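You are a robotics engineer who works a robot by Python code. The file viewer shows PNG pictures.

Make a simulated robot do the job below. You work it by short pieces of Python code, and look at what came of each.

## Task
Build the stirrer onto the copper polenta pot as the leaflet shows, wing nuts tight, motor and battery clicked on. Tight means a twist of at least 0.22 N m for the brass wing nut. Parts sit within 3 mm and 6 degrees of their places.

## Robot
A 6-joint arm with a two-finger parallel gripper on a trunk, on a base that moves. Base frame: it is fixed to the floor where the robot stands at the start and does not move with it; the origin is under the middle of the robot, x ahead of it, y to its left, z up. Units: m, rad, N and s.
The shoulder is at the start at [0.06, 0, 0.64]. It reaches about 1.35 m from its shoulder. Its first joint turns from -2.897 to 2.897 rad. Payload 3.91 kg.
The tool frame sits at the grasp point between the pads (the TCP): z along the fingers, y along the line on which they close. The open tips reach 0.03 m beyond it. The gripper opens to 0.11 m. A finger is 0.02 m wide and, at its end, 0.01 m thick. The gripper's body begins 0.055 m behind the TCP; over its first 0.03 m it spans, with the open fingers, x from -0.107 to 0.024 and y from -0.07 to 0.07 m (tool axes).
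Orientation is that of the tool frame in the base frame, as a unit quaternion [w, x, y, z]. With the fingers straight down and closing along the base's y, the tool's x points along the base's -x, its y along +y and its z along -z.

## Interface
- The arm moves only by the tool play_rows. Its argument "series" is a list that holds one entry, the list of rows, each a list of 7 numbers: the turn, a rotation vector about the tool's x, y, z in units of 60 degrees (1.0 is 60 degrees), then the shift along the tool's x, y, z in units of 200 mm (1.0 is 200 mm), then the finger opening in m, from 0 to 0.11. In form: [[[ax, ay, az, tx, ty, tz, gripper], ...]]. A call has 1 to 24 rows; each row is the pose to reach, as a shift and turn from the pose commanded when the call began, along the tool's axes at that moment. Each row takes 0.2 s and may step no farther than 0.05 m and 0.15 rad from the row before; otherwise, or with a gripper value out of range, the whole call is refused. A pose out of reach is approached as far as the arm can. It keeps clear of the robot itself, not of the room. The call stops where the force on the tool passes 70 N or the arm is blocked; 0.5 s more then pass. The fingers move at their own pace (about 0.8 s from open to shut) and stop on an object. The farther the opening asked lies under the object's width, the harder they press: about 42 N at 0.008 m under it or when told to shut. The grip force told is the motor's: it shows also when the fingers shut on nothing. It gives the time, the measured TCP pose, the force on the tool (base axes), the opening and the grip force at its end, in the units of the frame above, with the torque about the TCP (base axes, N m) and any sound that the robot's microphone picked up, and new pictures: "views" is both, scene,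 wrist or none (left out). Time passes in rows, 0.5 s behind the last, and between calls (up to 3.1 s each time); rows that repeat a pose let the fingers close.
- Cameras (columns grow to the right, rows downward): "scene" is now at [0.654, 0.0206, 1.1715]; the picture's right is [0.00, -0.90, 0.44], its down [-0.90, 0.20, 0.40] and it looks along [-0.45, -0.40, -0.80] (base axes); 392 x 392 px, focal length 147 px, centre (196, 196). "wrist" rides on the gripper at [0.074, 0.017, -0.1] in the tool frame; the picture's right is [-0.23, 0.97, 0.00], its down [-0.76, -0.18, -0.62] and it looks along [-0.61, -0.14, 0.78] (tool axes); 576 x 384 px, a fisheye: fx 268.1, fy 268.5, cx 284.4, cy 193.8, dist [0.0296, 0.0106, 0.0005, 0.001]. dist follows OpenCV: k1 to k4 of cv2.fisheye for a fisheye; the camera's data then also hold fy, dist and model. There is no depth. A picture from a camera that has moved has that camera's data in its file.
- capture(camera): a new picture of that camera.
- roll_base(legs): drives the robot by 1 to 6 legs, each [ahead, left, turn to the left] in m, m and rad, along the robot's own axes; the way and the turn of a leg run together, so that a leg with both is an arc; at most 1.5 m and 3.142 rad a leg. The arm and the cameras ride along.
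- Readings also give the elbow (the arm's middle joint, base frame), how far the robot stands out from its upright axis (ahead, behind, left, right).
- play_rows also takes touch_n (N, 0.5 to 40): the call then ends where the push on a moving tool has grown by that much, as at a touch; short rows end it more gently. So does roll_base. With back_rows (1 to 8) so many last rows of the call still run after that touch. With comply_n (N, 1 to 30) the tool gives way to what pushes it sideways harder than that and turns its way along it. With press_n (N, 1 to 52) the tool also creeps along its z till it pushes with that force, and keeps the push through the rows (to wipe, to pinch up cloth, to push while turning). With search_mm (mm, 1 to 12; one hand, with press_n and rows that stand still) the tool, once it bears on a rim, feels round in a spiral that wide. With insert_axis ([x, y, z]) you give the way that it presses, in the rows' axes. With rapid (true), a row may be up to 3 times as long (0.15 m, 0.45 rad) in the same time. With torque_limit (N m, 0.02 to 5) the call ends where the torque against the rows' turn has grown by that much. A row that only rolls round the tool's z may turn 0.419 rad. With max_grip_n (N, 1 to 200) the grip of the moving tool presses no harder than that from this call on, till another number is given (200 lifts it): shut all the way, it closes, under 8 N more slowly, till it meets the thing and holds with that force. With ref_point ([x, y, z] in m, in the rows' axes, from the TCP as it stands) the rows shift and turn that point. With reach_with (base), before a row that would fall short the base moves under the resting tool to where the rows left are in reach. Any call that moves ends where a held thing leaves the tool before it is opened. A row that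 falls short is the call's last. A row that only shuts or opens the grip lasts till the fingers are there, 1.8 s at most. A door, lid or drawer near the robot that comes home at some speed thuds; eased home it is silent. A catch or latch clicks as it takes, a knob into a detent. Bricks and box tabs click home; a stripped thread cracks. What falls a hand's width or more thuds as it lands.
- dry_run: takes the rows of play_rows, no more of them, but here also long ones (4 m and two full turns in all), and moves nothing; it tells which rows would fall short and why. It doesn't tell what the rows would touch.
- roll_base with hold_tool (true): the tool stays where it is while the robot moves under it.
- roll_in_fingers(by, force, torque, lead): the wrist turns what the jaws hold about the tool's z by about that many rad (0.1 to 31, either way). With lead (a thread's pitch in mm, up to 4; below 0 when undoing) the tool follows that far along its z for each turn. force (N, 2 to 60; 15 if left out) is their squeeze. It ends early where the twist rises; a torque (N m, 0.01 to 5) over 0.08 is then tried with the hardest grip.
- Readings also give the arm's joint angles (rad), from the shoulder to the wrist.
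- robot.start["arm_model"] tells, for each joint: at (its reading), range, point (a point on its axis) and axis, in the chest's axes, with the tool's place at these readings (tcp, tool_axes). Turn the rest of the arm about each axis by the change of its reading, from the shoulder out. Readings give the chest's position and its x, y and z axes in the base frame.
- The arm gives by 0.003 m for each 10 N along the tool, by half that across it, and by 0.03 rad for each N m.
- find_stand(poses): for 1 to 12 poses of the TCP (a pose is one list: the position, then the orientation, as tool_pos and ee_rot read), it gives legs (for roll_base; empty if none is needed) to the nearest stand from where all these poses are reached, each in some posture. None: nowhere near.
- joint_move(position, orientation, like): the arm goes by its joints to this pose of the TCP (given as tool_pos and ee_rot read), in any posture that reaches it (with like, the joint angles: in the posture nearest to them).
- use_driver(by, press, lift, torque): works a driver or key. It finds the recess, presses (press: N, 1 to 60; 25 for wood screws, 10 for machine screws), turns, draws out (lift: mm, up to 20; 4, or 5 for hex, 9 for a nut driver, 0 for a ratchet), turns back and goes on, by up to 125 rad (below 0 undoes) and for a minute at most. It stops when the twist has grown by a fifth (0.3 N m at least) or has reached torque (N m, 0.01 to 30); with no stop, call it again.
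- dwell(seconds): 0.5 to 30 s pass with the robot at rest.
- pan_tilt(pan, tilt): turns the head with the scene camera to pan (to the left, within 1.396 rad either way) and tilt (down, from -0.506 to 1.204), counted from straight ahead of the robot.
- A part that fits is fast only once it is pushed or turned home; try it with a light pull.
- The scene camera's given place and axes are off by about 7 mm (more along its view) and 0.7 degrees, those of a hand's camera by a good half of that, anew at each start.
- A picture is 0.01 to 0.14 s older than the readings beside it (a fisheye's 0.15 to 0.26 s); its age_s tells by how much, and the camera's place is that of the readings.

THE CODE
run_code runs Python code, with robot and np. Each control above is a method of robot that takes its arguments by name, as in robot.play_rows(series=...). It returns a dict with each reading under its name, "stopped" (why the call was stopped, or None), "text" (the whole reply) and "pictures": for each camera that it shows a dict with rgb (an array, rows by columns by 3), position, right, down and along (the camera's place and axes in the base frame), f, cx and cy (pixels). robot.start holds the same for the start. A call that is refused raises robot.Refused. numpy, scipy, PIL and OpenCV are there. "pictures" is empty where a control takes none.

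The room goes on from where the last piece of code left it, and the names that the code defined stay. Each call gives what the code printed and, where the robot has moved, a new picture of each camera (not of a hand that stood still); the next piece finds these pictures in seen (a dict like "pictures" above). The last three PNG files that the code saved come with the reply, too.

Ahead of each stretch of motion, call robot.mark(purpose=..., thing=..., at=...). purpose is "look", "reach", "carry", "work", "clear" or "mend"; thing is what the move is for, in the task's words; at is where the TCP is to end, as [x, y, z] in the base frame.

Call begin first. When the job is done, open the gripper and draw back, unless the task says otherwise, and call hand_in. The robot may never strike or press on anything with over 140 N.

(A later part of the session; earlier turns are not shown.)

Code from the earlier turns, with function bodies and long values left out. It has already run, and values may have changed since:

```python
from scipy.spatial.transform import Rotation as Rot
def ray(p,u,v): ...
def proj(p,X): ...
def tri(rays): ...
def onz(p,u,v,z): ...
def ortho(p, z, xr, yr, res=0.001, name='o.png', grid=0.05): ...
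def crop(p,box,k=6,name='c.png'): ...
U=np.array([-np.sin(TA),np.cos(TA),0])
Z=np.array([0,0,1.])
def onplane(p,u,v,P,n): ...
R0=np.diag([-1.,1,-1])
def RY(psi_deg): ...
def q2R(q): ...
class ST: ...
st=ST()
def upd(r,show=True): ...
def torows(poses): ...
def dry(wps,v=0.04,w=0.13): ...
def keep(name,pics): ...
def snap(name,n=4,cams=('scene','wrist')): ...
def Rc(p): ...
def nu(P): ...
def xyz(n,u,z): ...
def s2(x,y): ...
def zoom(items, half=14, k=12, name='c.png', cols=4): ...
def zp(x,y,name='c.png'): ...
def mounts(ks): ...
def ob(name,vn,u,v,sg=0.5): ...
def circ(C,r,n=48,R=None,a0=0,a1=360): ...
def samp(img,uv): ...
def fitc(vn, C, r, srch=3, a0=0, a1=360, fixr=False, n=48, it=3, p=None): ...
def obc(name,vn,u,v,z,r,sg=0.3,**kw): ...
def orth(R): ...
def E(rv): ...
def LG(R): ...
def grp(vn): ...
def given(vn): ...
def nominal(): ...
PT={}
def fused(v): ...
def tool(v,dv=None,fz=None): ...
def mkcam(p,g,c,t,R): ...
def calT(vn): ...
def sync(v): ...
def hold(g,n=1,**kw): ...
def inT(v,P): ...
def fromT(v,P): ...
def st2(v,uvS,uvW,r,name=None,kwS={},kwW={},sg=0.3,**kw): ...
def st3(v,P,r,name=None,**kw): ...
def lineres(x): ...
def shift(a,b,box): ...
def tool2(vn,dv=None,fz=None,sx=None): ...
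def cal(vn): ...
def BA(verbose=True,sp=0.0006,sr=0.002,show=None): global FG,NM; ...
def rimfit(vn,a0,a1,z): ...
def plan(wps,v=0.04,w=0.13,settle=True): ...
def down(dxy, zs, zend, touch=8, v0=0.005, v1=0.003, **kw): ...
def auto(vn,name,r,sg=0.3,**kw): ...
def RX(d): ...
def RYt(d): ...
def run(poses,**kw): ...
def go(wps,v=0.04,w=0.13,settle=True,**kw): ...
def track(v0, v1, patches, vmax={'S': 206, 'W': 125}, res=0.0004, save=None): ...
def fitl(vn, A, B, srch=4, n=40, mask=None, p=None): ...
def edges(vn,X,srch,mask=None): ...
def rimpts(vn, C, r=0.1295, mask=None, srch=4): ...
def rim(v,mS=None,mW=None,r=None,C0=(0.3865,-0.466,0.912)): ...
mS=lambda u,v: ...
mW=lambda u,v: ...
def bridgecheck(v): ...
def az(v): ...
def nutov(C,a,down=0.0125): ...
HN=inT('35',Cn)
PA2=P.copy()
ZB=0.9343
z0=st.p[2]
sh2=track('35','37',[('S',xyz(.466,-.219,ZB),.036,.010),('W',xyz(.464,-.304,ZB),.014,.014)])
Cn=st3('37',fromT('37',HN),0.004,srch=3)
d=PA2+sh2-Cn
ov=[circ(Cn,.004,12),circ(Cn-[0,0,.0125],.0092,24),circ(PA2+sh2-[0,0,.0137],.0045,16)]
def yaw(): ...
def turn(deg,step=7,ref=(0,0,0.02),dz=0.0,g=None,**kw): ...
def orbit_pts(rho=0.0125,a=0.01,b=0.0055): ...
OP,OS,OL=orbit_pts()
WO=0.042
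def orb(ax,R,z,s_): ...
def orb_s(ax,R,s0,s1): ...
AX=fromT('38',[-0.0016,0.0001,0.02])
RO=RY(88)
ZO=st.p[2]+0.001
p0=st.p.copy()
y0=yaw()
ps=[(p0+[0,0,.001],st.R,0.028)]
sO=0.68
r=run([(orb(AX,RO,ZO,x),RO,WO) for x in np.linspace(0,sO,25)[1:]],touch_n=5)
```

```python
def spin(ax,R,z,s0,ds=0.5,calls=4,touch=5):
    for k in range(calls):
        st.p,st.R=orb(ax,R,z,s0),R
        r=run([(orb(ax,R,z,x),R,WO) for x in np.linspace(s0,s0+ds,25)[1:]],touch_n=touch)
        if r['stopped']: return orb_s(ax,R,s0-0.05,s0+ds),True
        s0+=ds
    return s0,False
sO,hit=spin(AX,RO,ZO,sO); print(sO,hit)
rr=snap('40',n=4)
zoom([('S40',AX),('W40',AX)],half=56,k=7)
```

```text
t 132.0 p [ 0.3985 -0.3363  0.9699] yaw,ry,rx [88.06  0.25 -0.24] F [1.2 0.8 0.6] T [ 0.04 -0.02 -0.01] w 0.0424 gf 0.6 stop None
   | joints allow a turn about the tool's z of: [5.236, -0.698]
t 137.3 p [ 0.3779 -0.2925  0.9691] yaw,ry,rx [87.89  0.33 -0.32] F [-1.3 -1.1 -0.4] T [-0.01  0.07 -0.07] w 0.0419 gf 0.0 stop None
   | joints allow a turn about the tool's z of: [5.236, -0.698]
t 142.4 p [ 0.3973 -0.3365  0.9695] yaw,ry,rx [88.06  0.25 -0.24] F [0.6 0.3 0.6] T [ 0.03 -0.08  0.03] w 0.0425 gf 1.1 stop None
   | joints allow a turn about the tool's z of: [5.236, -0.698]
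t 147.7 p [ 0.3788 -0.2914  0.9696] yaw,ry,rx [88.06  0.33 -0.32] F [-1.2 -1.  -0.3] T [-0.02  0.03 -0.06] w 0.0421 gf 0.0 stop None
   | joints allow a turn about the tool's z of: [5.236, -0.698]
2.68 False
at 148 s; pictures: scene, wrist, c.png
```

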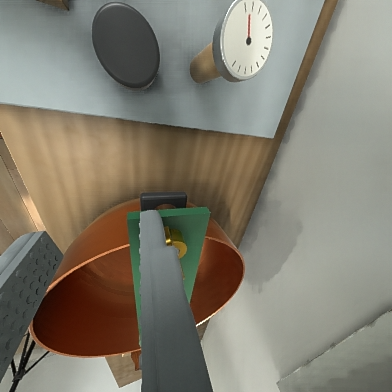

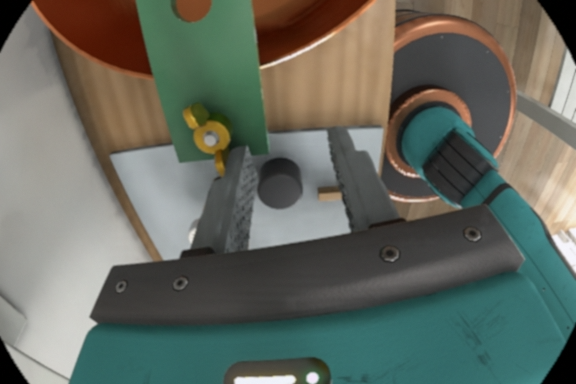

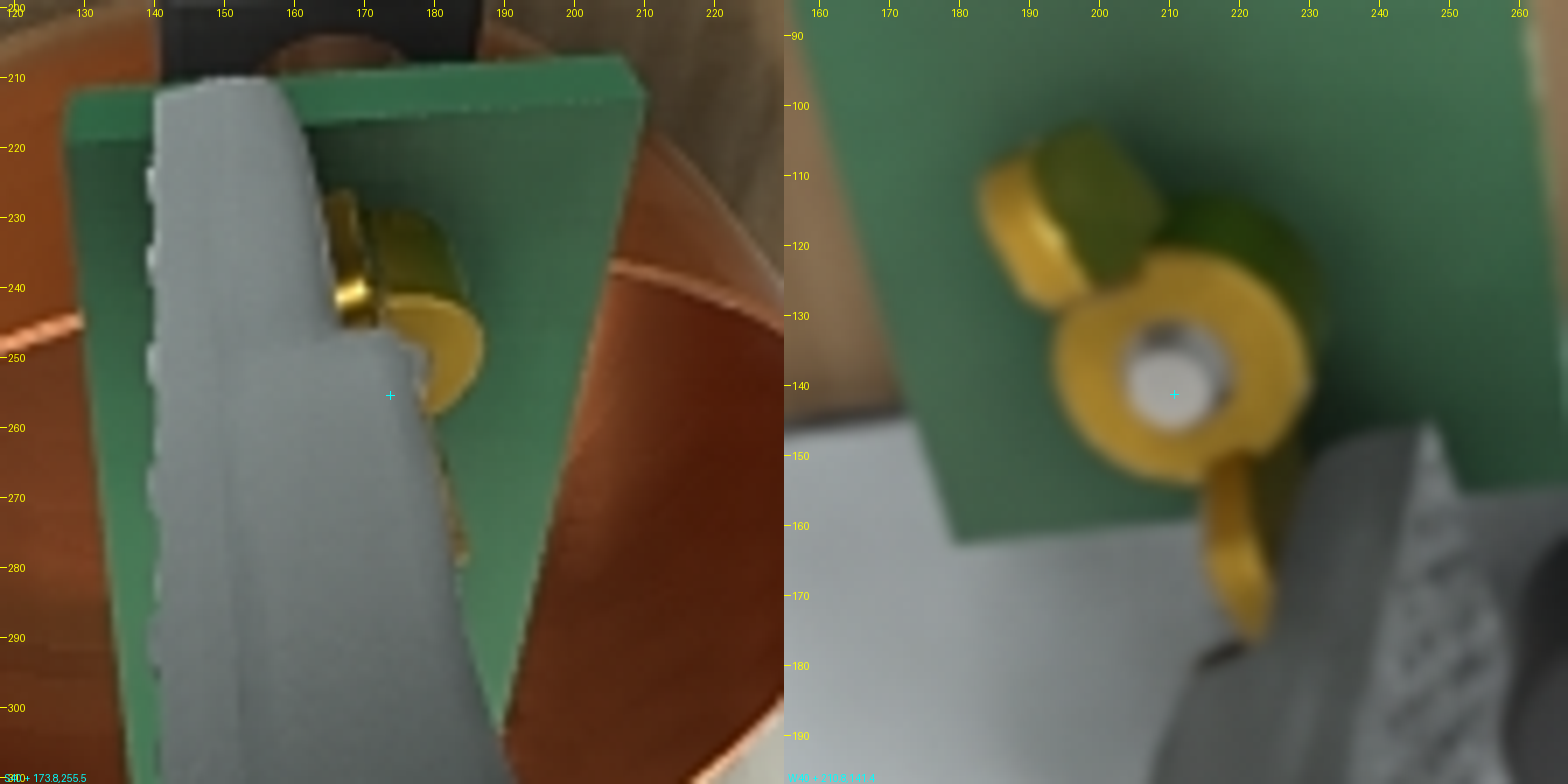

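```python
sO,hit=spin(AX,RO,ZO,sO,calls=2); print(sO,hit)
rr=snap('41',n=4)
zoom([('S41',AX),('W41',AX)],half=56,k=7)
```

```text
t 151.4 p [ 0.4072 -0.3103  0.9703] yaw,ry,rx [88.22  0.32  0.01] F [ 0.   0.8 -0.1] T [-0.02 -0.02  0.05] w 0.0425 gf 0.7 stop stopped in row 16: the force on the tool changed by as much as was asked; the commanded pose now lies on the row's line, as far along as the tool got
   | joints allow a turn about the tool's z of: [5.236, -0.698]
   | stopped in row 16: the force on the tool changed by as much as was asked; the commanded pose now lies on the row's line, as far along as the tool got
2.966340852130326 True
at 151 s; pictures: scene, wrist, c.png
```

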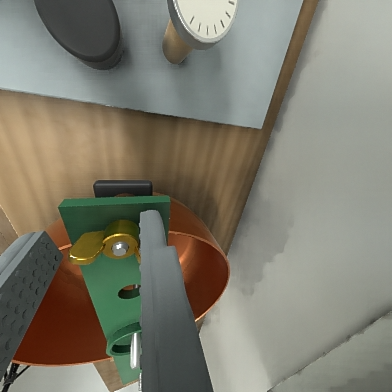

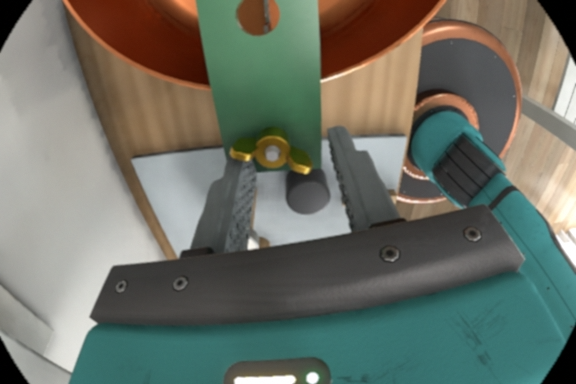

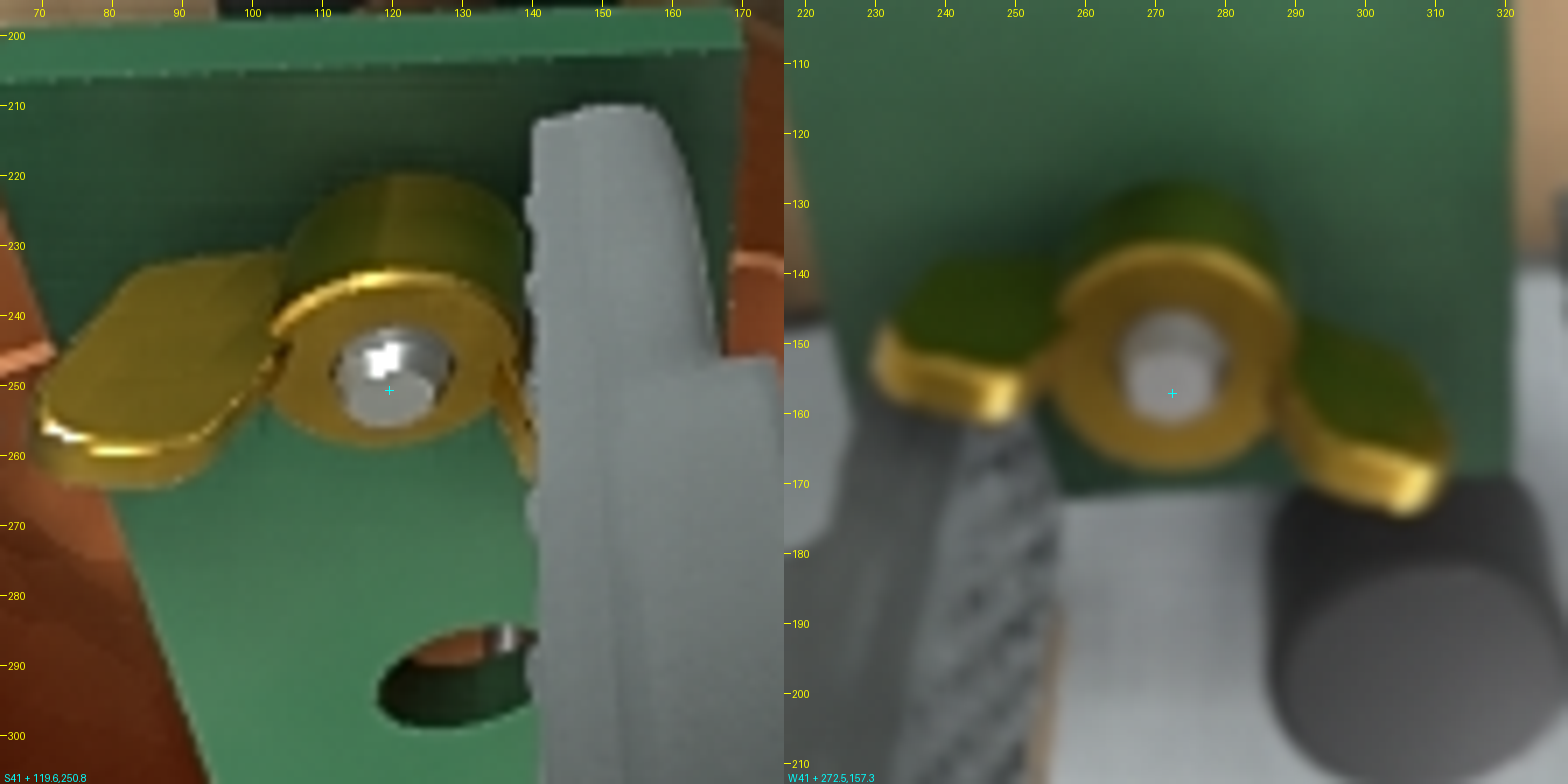

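```python
Pc=tri([ray(cal('S41'),119.3,252),ray(cal('W41'),272.3,156.5)])[0]
A=onz(cal('W41'),232,153.5,Pc[2]+0.006);B=onz(cal('W41'),310,170,Pc[2]+0.006); wa=az(A-B)%180; print(Pc,AX,wa,np.linalg.norm(A-B))
sync('41'); p0=st.p.copy(); y0=yaw(); y1=min(wa-37,123); tg=np.array([Pc[0],Pc[1],p0[2]])
ps=[(p0+(tg-p0)*a,RY(y0+(y1-y0)*b),g) for a,b,g in [(.15,.15,.042),(.4,.38,.042),(.7,.62,.042),(.9,.85,.040),(1,1,.034),(1,1,.0245)]]
r=run(ps)
rr=snap('42',n=3)
zoom([('S42',Pc),('W42',Pc)],half=56,k=7); print(inT('42',Pc))
```

```text
[ 0.4144 -0.3159  0.9508] [ 0.4146 -0.3153  0.9505] 149.9599781693644 0.03959406327576239
t 153.2 p [ 0.4142 -0.3155  0.9683] yaw,ry,rx [112.59  -0.03   0.25] F [ 0.4  0.  -0.5] T [ 0.02 -0.02  0.02] w 0.0245 gf 0.1 stop None
   | joints allow a turn about the tool's z of: [5.585, -0.175]
[ 0.0005 -0.0002  0.0185]
at 153 s; pictures: scene, wrist, c.png
```

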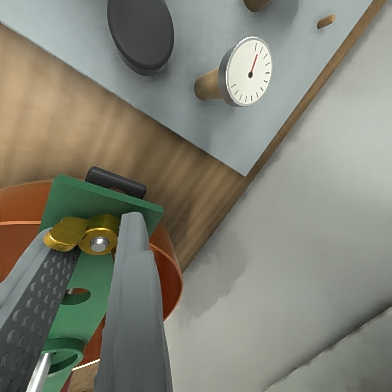

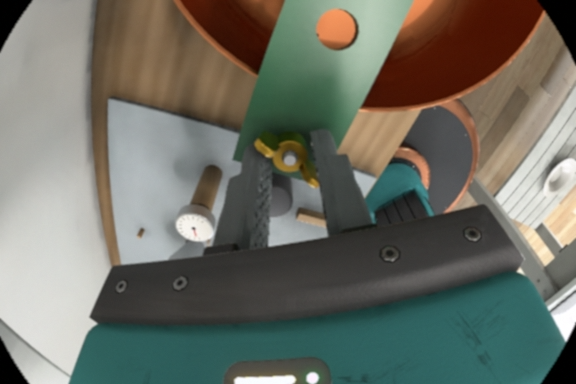

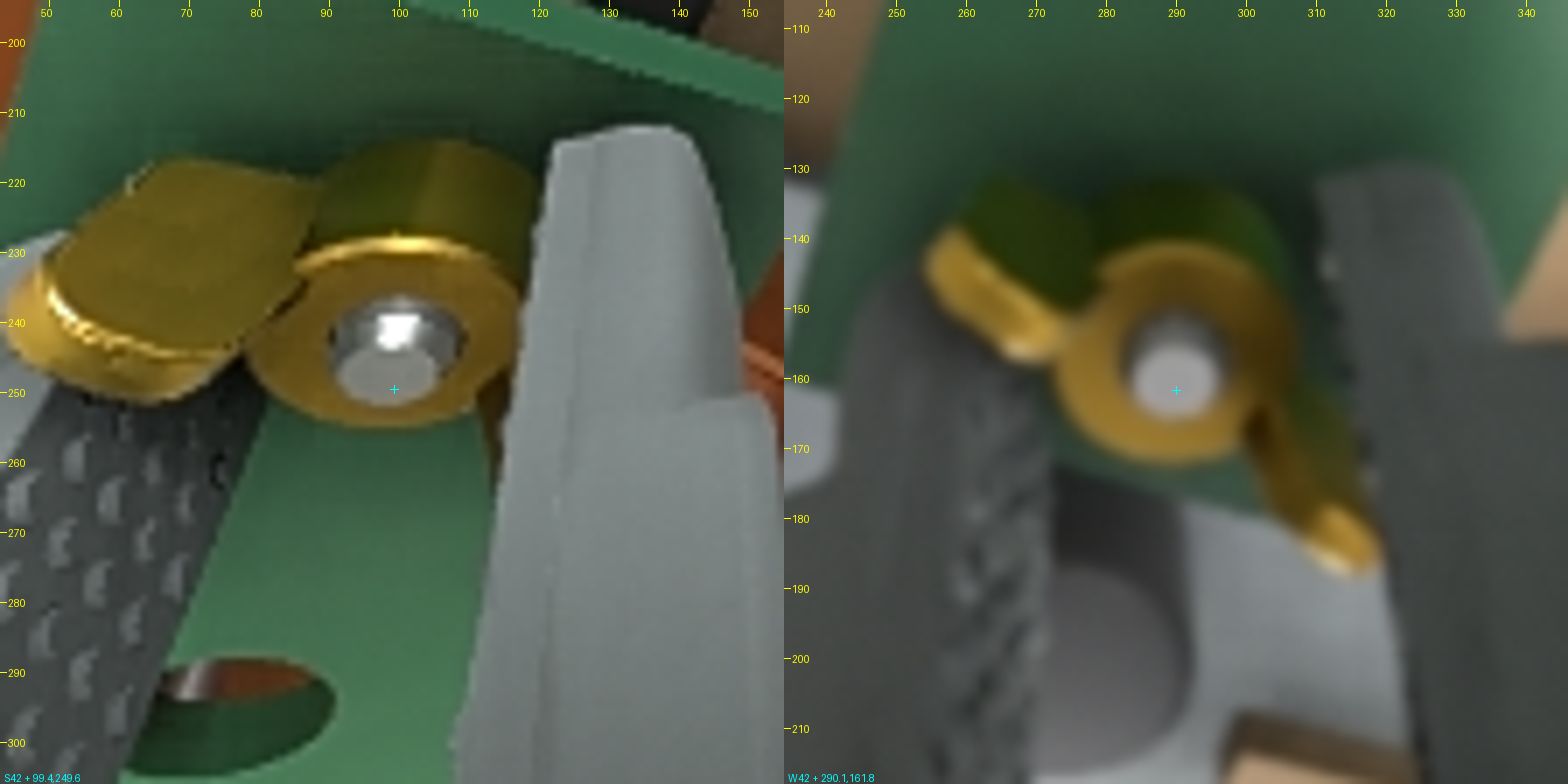

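```python
def wingaz(v,C,a0,rng=25):
    # match the brass wings' outline in the wrist picture
    p=cal('W'+v); img=p['rgb'].astype(float); m=np.clip((img[...,0]-img[...,2])/(img[...,0]+img[...,2]+8)*3-0.6,0,1)[...,None].repeat(3,-1); best=[]
    rh=[(r_,h) for r_ in np.arange(.012,.0191,.001) for h in np.arange(0.001,.0091,.001)]
    for a in np.arange(a0-rng,a0+rng,0.5):
        dd=np.array([np.cos(np.radians(a)),np.sin(np.radians(a)),0]); nn=np.cross(Z,dd)
        X=np.array([C+s_*r_*dd+t*nn+[0,0,h] for s_ in (-1,1) for t in (-.0018,.0018) for r_,h in rh]); best.append((samp(m,proj(p,X))[:,0].mean(),a))
    b=np.array(best); w=np.clip(b[:,0]-0.9*b[:,0].max(),0,None); return (w@b[:,1])/w.sum()
def nutinfo(v,Pg,a0):
    P=st3(v,Pg,0.0031,srch=3); a=wingaz(v,P-[0,0,.003],a0); print('wing az',round(a,1),'rel',round(a-yaw(),1)); return P,a
Pc,wa=nutinfo('42',Pc-[0,0,.001],150)
r=turn(24,step=1,ref=inT('42',Pc),torque_limit=0.28)
rr=snap('43',n=3); Pc,wa2=nutinfo('43',Pc,yaw()+44)
zoom([('S43',Pc),('W43',Pc)],half=56,k=7)
```

```text
None C [ 0.4141 -0.3158  0.9496] nu [ 0.4643 -0.2358  0.9496] tool [0.0003 0.     0.0197] gap 0.0003 r 0.0031 0.0031 rms 0.22 0.19 [ 98.5 247.7] [290.  160.6]
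wing az 148.0 rel 35.4
t 160.8 p [ 0.4143 -0.3154  0.9681] yaw,ry,rx [89.19  0.   -0.  ] F [-0.7 -1.1 -2.8] T [-0.07 -0.04  0.22] w 0.0254 gf 5.2 stop None
   | joints allow a turn about the tool's z of: [5.236, -0.698]
None C [ 0.414  -0.3156  0.9501] nu [ 0.4641 -0.2357  0.9501] tool [ 0.0005 -0.0003  0.0191] gap 0.0 r 0.0031 0.0031 rms 0.19 0.12 [ 99.9 248.6] [289.8 161.2]
wing az 130.0 rel 40.8
at 161 s; pictures: scene, wrist, c.png
```

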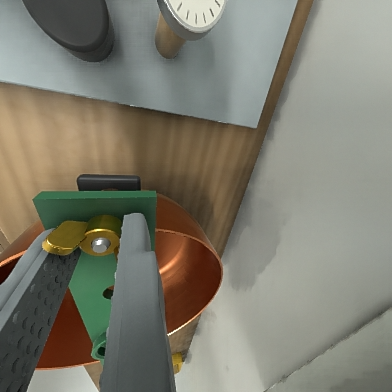

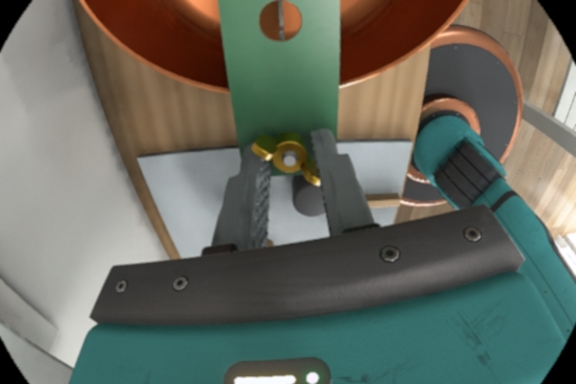

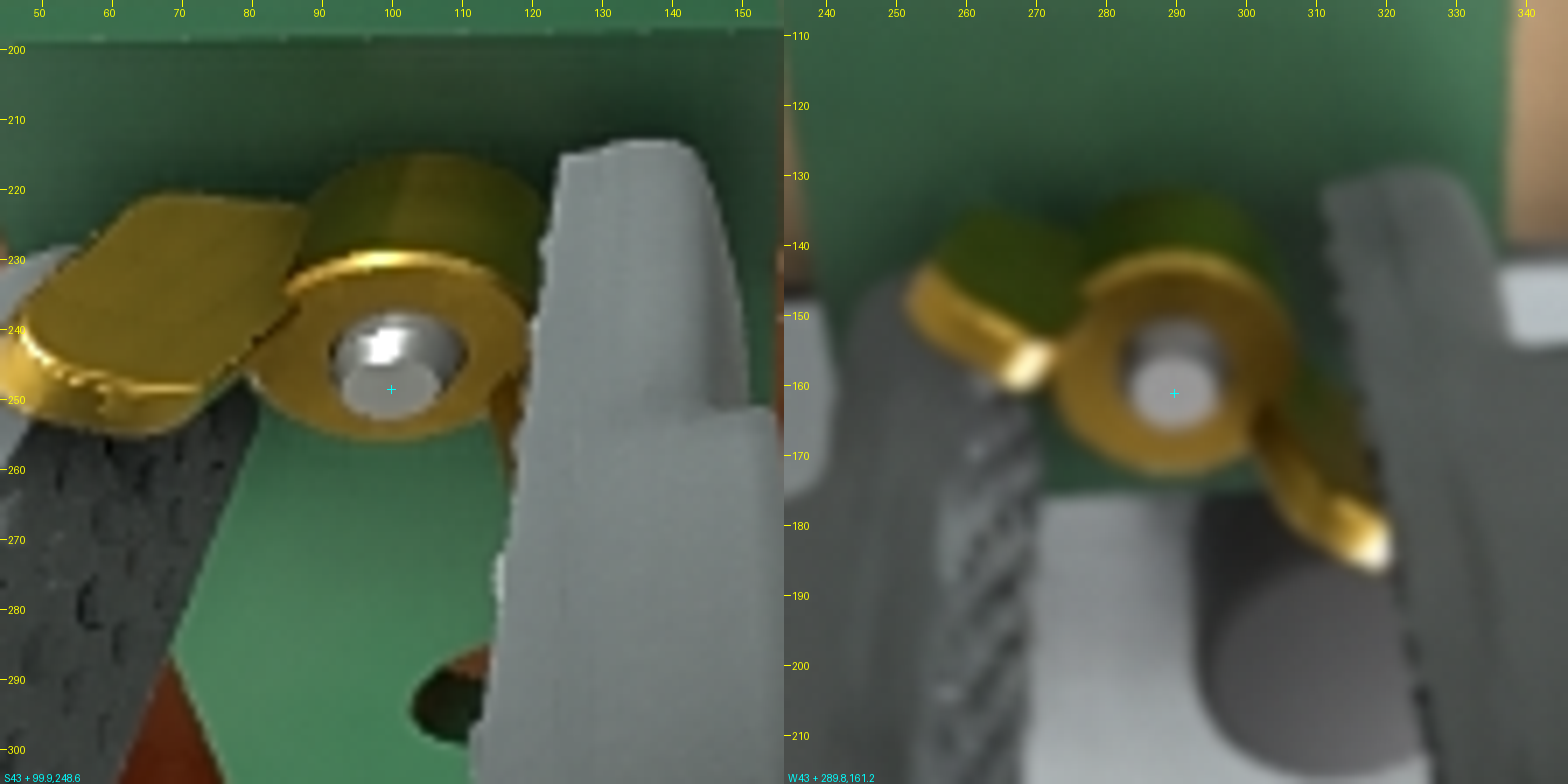

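```python
r=turn(16,step=1,ref=inT('43',Pc),torque_limit=0.14)
rr=snap('44',n=3); Pc,wa3=nutinfo('44',Pc,yaw()+44)
```

```text
t 163.1 p [ 0.4142 -0.3152  0.9682] yaw,ry,rx [85.38  0.08  0.08] F [-0.9 -0.8  0.2] T [-0.06  0.02  0.16] w 0.0254 gf 5.1 stop stopped in row 5: the torque grew by the amount asked; the commanded pose is now the measured one
   | joints allow a turn about the tool's z of: [5.061, -0.698]
   | stopped in row 5: the torque grew by the amount asked; the commanded pose is now the measured one
None C [ 0.4143 -0.3158  0.9499] nu [ 0.4645 -0.2358  0.9499] tool [ 0.0007 -0.0005  0.019 ] gap 0.0 r 0.003 0.0031 rms 0.13 0.1 [100.4 248.9] [289.4 161. ]
wing az 126.4 rel 41.0
at 163 s; pictures: scene, wrist
```

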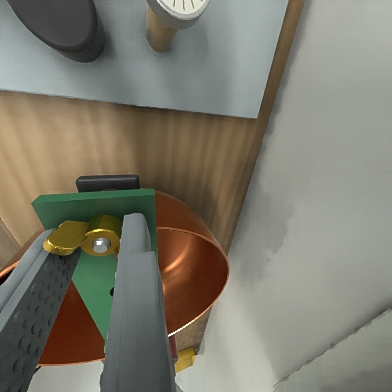

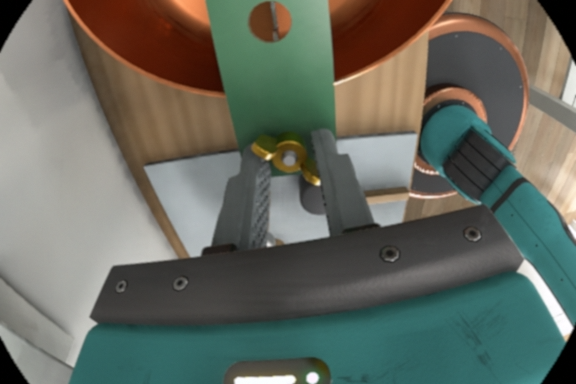

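```python
r=turn(11,step=1,ref=inT('44',Pc),torque_limit=0.4)
rr=snap('45',n=3); Pc,wa3=nutinfo('45',Pc,yaw()+44)
```

```text
t 167.6 p [ 0.4144 -0.3153  0.9681] yaw,ry,rx [77.5  0.  -0. ] F [1.  0.1 0.5] T [ 0.04 -0.03  0.27] w 0.0259 gf 7.0 stop stopped in row 10: the torque grew by the amount asked; the commanded pose is now the measured one
   | joints allow a turn about the tool's z of: [5.061, -0.873]
   | stopped in row 10: the torque grew by the amount asked; the commanded pose is now the measured one
None C [ 0.4147 -0.3156  0.9499] nu [ 0.4649 -0.2355  0.9499] tool [ 0.0007 -0.0006  0.0189] gap 0.0001 r 0.003 0.003 rms 0.18 0.12 [100.7 249. ] [289.4 161.2]
wing az 120.9 rel 43.4
at 168 s; pictures: scene, wrist
```

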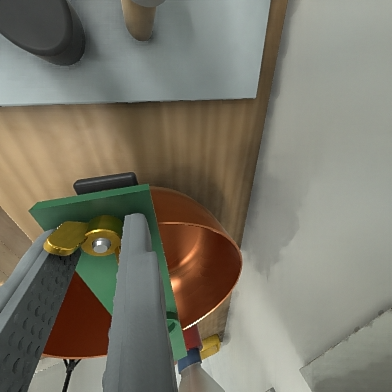

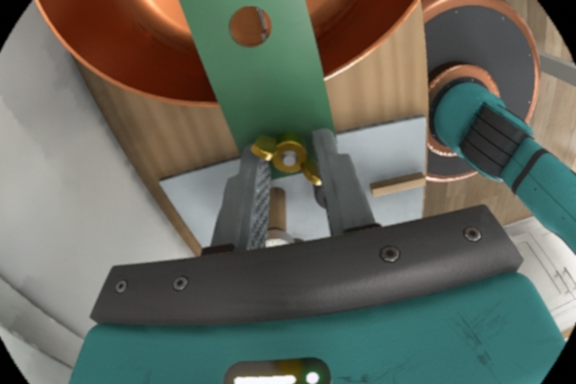

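```python
print([nu(onz(cal('S17'),*uv,.825)) for uv in [(85.5,129.5),(85.5,136)]],[nu(onz(cal('W17'),*uv,.825)) for uv in [(335,65.5),(334,74.5)]])
robot.mark(purpose="clear",thing="brass wing nut",at=[float(st.p[0]),float(st.p[1]),1.0])
sync('45'); p0=st.p.copy(); wn=PT['wn2']
r=run([(p0,RY(81),0.038)])
robot.mark(purpose="reach",thing="second brass wing nut",at=[float(wn[0]),float(wn[1]),0.8435])
r=go([(p0+[0,0,0.035],None,0.038),(xyz(.45,-.17,1.01),RY(82),None),(xyz(.42,.08,.97),None,0.032),(xyz(.4156,.165,.92),None,None),([wn[0],wn[1],0.88],RY(82),0.03)],v=0.04)
rr=snap('46',n=4)
C=st3('46',wn,0.004,'wn2',srch=3)
zoom([('S46',C,nutov(C,81.6)),('W46',C,nutov(C,81.6))],half=56,k=7)
```

```text
[array([0.401 , 0.1566, 0.825 ]), array([0.4008, 0.1458, 0.825 ])] [array([0.4013, 0.1427, 0.825 ]), array([0.4006, 0.1557, 0.825 ])]
t 169.1 p [ 0.4144 -0.3156  0.9677] yaw,ry,rx [80.43  0.07  0.09] F [-0.6  0.3  1.4] T [-0.01  0.01 -0.01] w 0.038 gf 0.0 stop None
   | joints allow a turn about the tool's z of: [5.061, -0.873]
t 173.2 p [0.4386 0.0931 0.88  ] yaw,ry,rx [82.05 -0.14 -0.33] F [-0.3  0.6 -0.2] T [0.02 0.02 0.  ] w 0.0318 gf 0.0 stop None
   | joints allow a turn about the tool's z of: [4.189, -1.745]
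wn2 C [0.4393 0.092  0.8229] nu [0.4155 0.1698 0.8229] tool [ 0.0004 -0.0004  0.0566] gap 0.0004 r 0.0042 0.0041 rms 0.12 0.15 [110.6 207.2] [287.8 130.6]
at 173 s; pictures: scene, wrist, c.png
```

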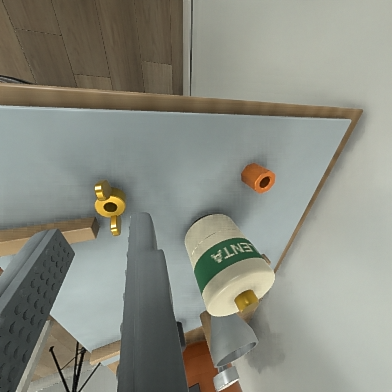

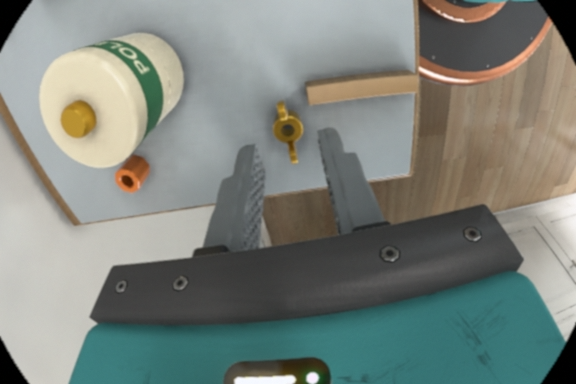

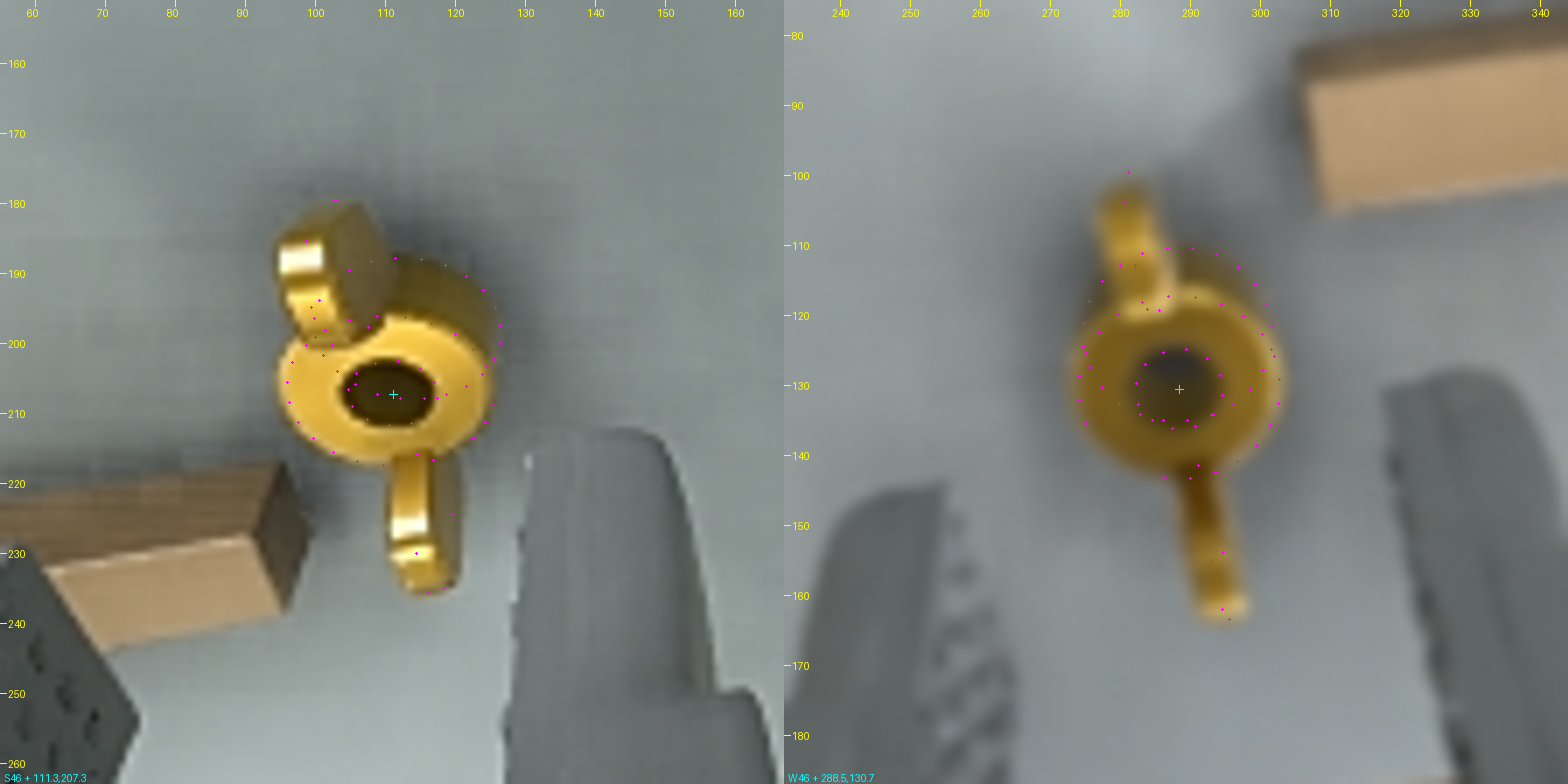

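```python
st3('46',PT['orange0'],0.0053,'orange0',srch=3)
sync('46')
r=go([(C+0.0006*U+[0,0,0.020],RY(80),0.030)],v=0.005,settle=False,touch_n=6)
assert not r['stopped']
r=hold(0.008)
rr=snap('47',n=3); Cn=st3('47',fromT('47',[0,0,.02]),0.004,srch=4); HN=inT('47',Cn)
assert 0.016<st.w<0.021
SB=xyz(.4625,-.5415,.9488)
robot.mark(purpose="carry",thing="second brass wing nut",at=[float(SB[0]),float(SB[1]),0.97])
sync('47'); p0=st.p.copy(); R=RY(101); tg=SB+[0,0,0.032+0.0125]-R@HN
wps=[(p0+[0,0,0.06],None,None),(xyz(.42,.06,.98),RY(85),None),(xyz(.44,-.24,1.025),RY(92),None),(xyz(.455,-.48,1.035),RY(99),None),(tg,R,None)]
dry(wps)
r=go(wps,v=0.042)
rr=snap('48',n=4); print(r['joint angles'])
Cn=st3('48',fromT('48',HN),0.004,srch=3); HN=inT('48',Cn)
P=st3('48',SB,0.0032,srch=3)
ov=nutov(Cn,102.6)+[circ(P,.0031,12)]
zoom([('S48',(105,222),ov),('W48',(290,142),ov)],half=40,k=10)
```

```text
orange0 C [0.5639 0.0772 0.8313] nu [0.5407 0.1777 0.8313] tool [-0.0022 -0.1259  0.0484] gap 0.0002 r 0.0053 0.0051 rms 0.21 0.18 [264.8 182.4] [127.4 181.2]
t 175.3 p [0.4389 0.0934 0.8431] yaw,ry,rx [80.51  0.07  0.09] F [-0.6  0.4 -1.2] T [-0.03  0.   -0.01] w 0.0318 gf 0.0 stop None
   | joints allow a turn about the tool's z of: [4.189, -1.745]
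t 175.9 p [0.4382 0.0924 0.8421] yaw,ry,rx [80.02  0.24  0.1 ] F [-0.5 -1.   0.3] T [-0.04  0.    0.02] w 0.0172 gf 39.2 stop None
   | mean force: [0.41, -0.32, -0.19]
   | joints allow a turn about the tool's z of: [4.189, -1.745]
None C [0.4388 0.0925 0.823 ] nu [0.4149 0.1702 0.823 ] tool [-0.0005  0.      0.0193] gap 0.0 r 0.0042 0.0042 rms 0.14 0.2 [ 98.5 247.1] [291.  162.4]
24 rows; every row is in reach
t 181.8 p [ 0.3578 -0.6172  1.0117] yaw,ry,rx [101.2   -0.07   0.09] F [0.  0.2 0.5] T [0.02 0.01 0.01] w 0.0172 gf 38.9 stop None
   | joints allow a turn about the tool's z of: [5.76, 0.0]
[1.124, 0.147, 0.0, 1.506, 0.003, 1.487, -2.894]
None C [ 0.3572 -0.6166  0.9924] nu [ 0.4627 -0.542   0.9924] tool [-0.0008  0.0002  0.0197] gap 0.0002 r 0.0043 0.0042 rms 0.16 0.11 [ 97.5 246.2] [291.1 162.4]
None C [ 0.3567 -0.6165  0.9475] nu [ 0.4621 -0.542   0.9475] tool [-0.0009  0.0008  0.0647] gap 0.0003 r 0.0042 0.0033 rms 0.18 0.26 [111.  200.2] [291.1 127.1]
at 182 s; pictures: scene, wrist, c.png
```

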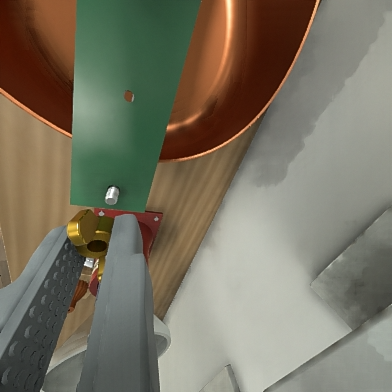

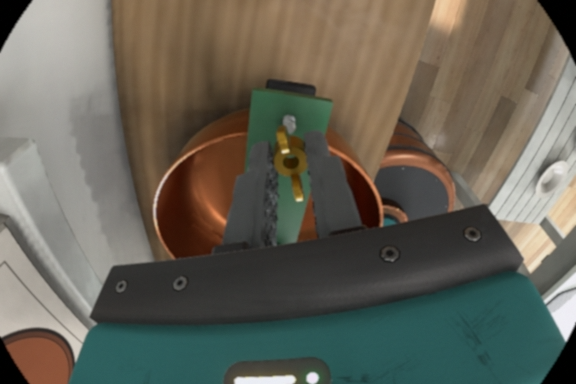

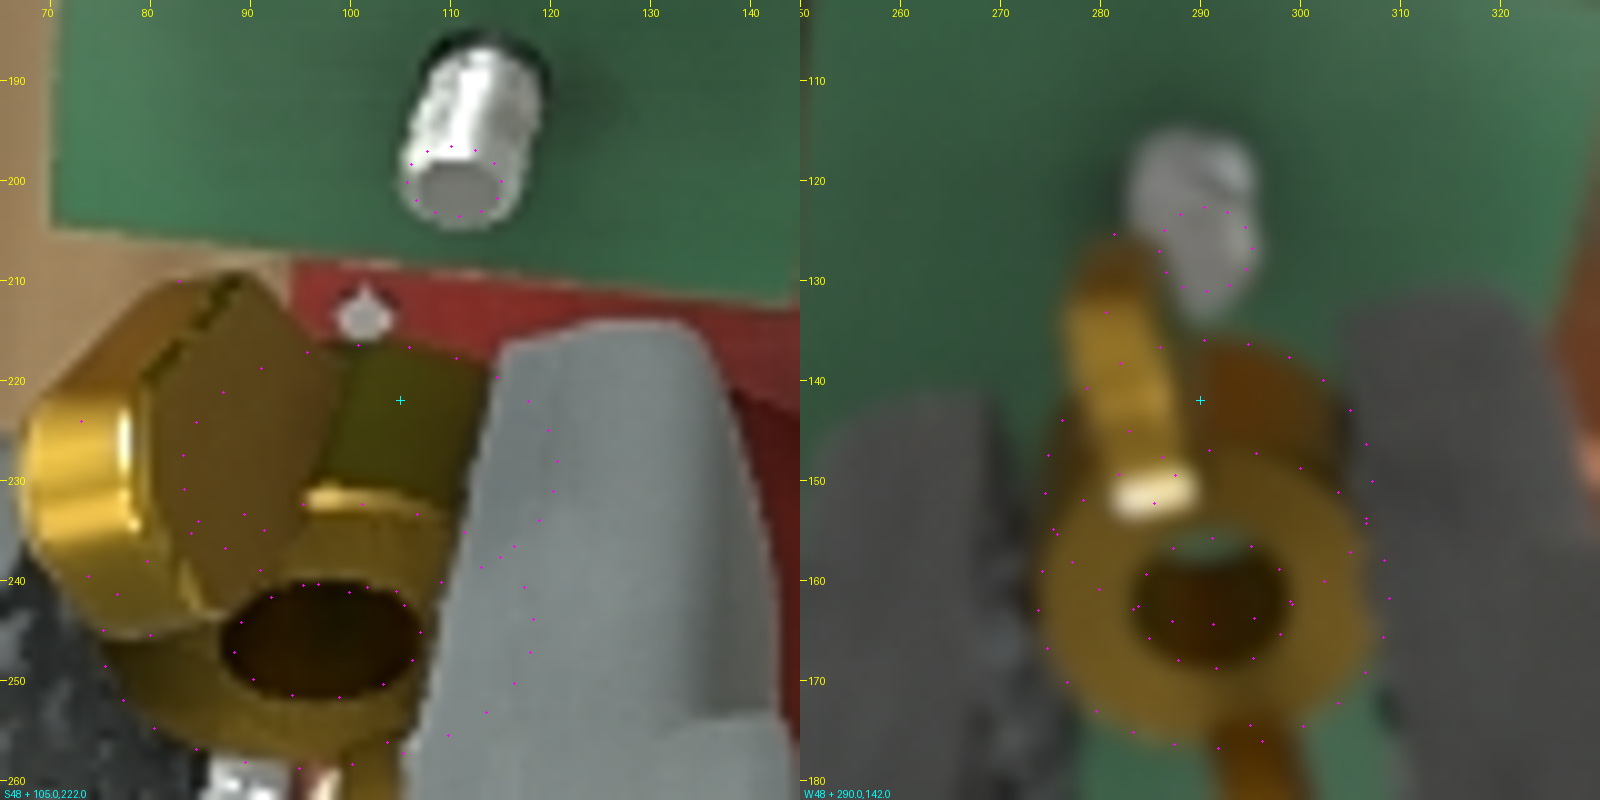

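```python
PB2,e=tri([ray(cal('S48'),110.9,200.8),ray(cal('W48'),289.7,129)]); print(PB2,nu(PB2),e); ZB=PB2[2]-0.0145
print(fitc('S48',onz(cal('S48'),129,96,ZB),.0028,3)[0:3])
sync('48'); R=RY(101); tg=PB2+[0,0,0.003+0.0125]-R@HN
r=go([(tg,R,None)],v=0.016)
rr=snap('49',n=4)
sh_=track('48','49',[('S',xyz(.4632,-.472,ZB),.008,.008),('W',xyz(.462,-.560,ZB),.034,.010)],save='a.png')
Cn=st3('49',fromT('49',HN),0.004,srch=3); d=PB2+sh_-Cn; print(d)
ov=[circ(Cn,.004,12),circ(Cn-[0,0,.0125],.0092,24),circ(PB2+sh_-[0,0,.0145],.0045,16)]
zoom([('S49',(105,222),ov),('W49',(290,142),ov)],half=40,k=10)
assert np.linalg.norm(d[:2])<0.0016
sync('49'); z0=st.p[2]
r=down(d*0.7,z0-0.002,z0-0.016,touch=5,v0=0.001,v1=0.0015); print(z0-st.p[2])
```

```text
[ 0.3573 -0.616   0.9493] [ 0.4626 -0.5413  0.9493] [0.0, 0.0]
(array([ 0.3712, -0.5471,  0.9348]), np.float64(0.002967114740820447), 0.2467361429303495)
t 183.0 p [ 0.359  -0.616   0.9835] yaw,ry,rx [100.71  -0.06   0.25] F [ 0.4  0.  -0.3] T [ 0.01  0.04 -0.01] w 0.0172 gf 39.3 stop None
   | joints allow a turn about the tool's z of: [5.76, 0.0]
  track S dn,du [-0.0011  0.0001] err 0.367 frac 1.0
  track W dn,du [ 0.0011 -0.0003] err 0.219 frac 0.93
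shift [-0.0001  0.0001 -0.0008] nu [-0.0001  0.0001 -0.0008]
None C [ 0.3588 -0.6147  0.9644] nu [ 0.4639 -0.5398  0.9644] tool [-0.0008  0.0002  0.0197] gap 0.0002 r 0.0043 0.0041 rms 0.13 0.11 [ 97.5 246.3] [291.1 162.4]
[-0.0016 -0.0012 -0.0159]
Traceback (most recent call last):
  File "code68", line 11, in <module>
    assert np.linalg.norm(d[:2])<0.0016
           ^^^^^^^^^^^^^^^^^^^^^^^^^^^^
AssertionError
at 183 s; pictures: scene, wrist, a.png, c.png
```

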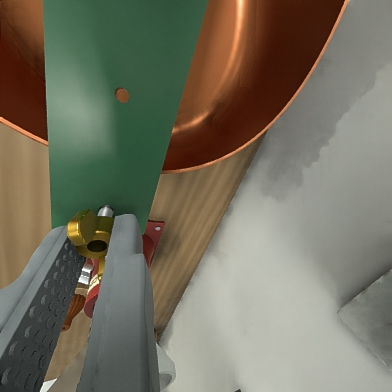

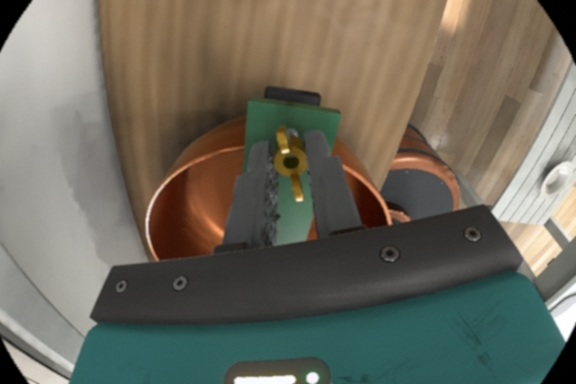

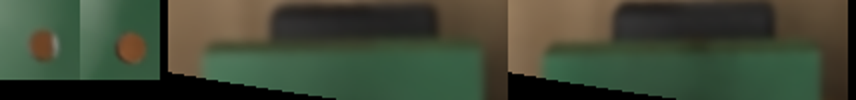

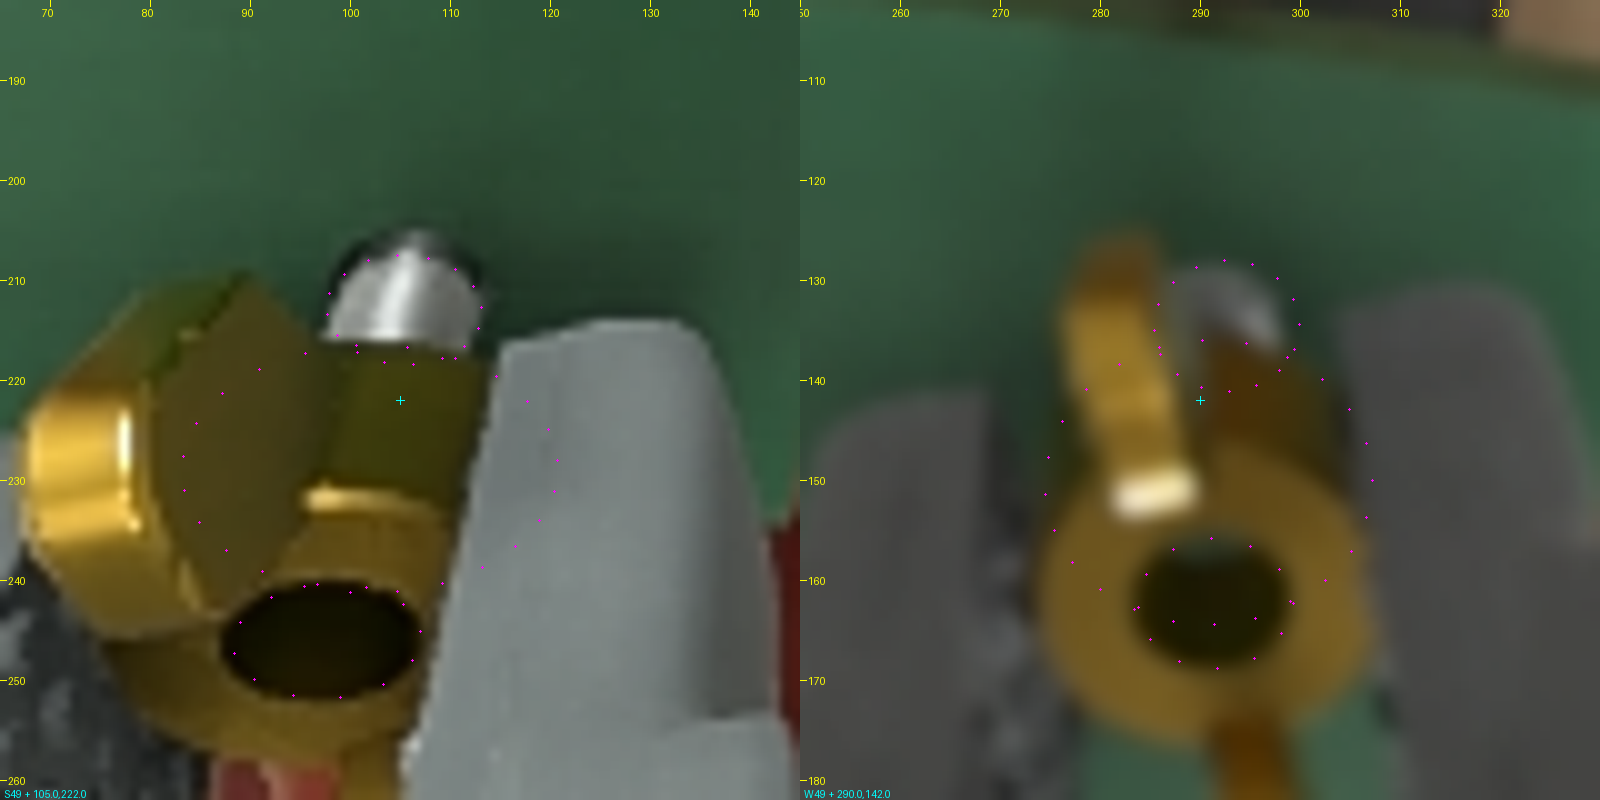

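```python
sync('49'); z0=st.p[2]
r=down(np.array([-0.001,-0.0009]),z0-0.0015,z0-0.017,touch=5,v0=0.0005,v1=0.0015); print(z0-st.p[2])
rr=snap('50',n=3)
zoom([('S50',(100,238)),('W50',(290,160))],half=30,k=12)
```

```text
t 186.6 p [ 0.3572 -0.6168  0.9708] yaw,ry,rx [100.71  -0.06   0.25] F [ 1.4  1.2 -1.1] T [ 0.01 -0.02  0.02] w 0.0172 gf 39.0 stop stopped in row 14: the force on the tool changed by as much as was asked; the commanded pose now lies on the row's line, as far along as the tool got
   | joints allow a turn about the tool's z of: [5.76, 0.0]
   | stopped in row 14: the force on the tool changed by as much as was asked; the commanded pose now lies on the row's line, as far along as the tool got
0.013270260950020374
at 187 s; pictures: scene, wrist, c.png
```

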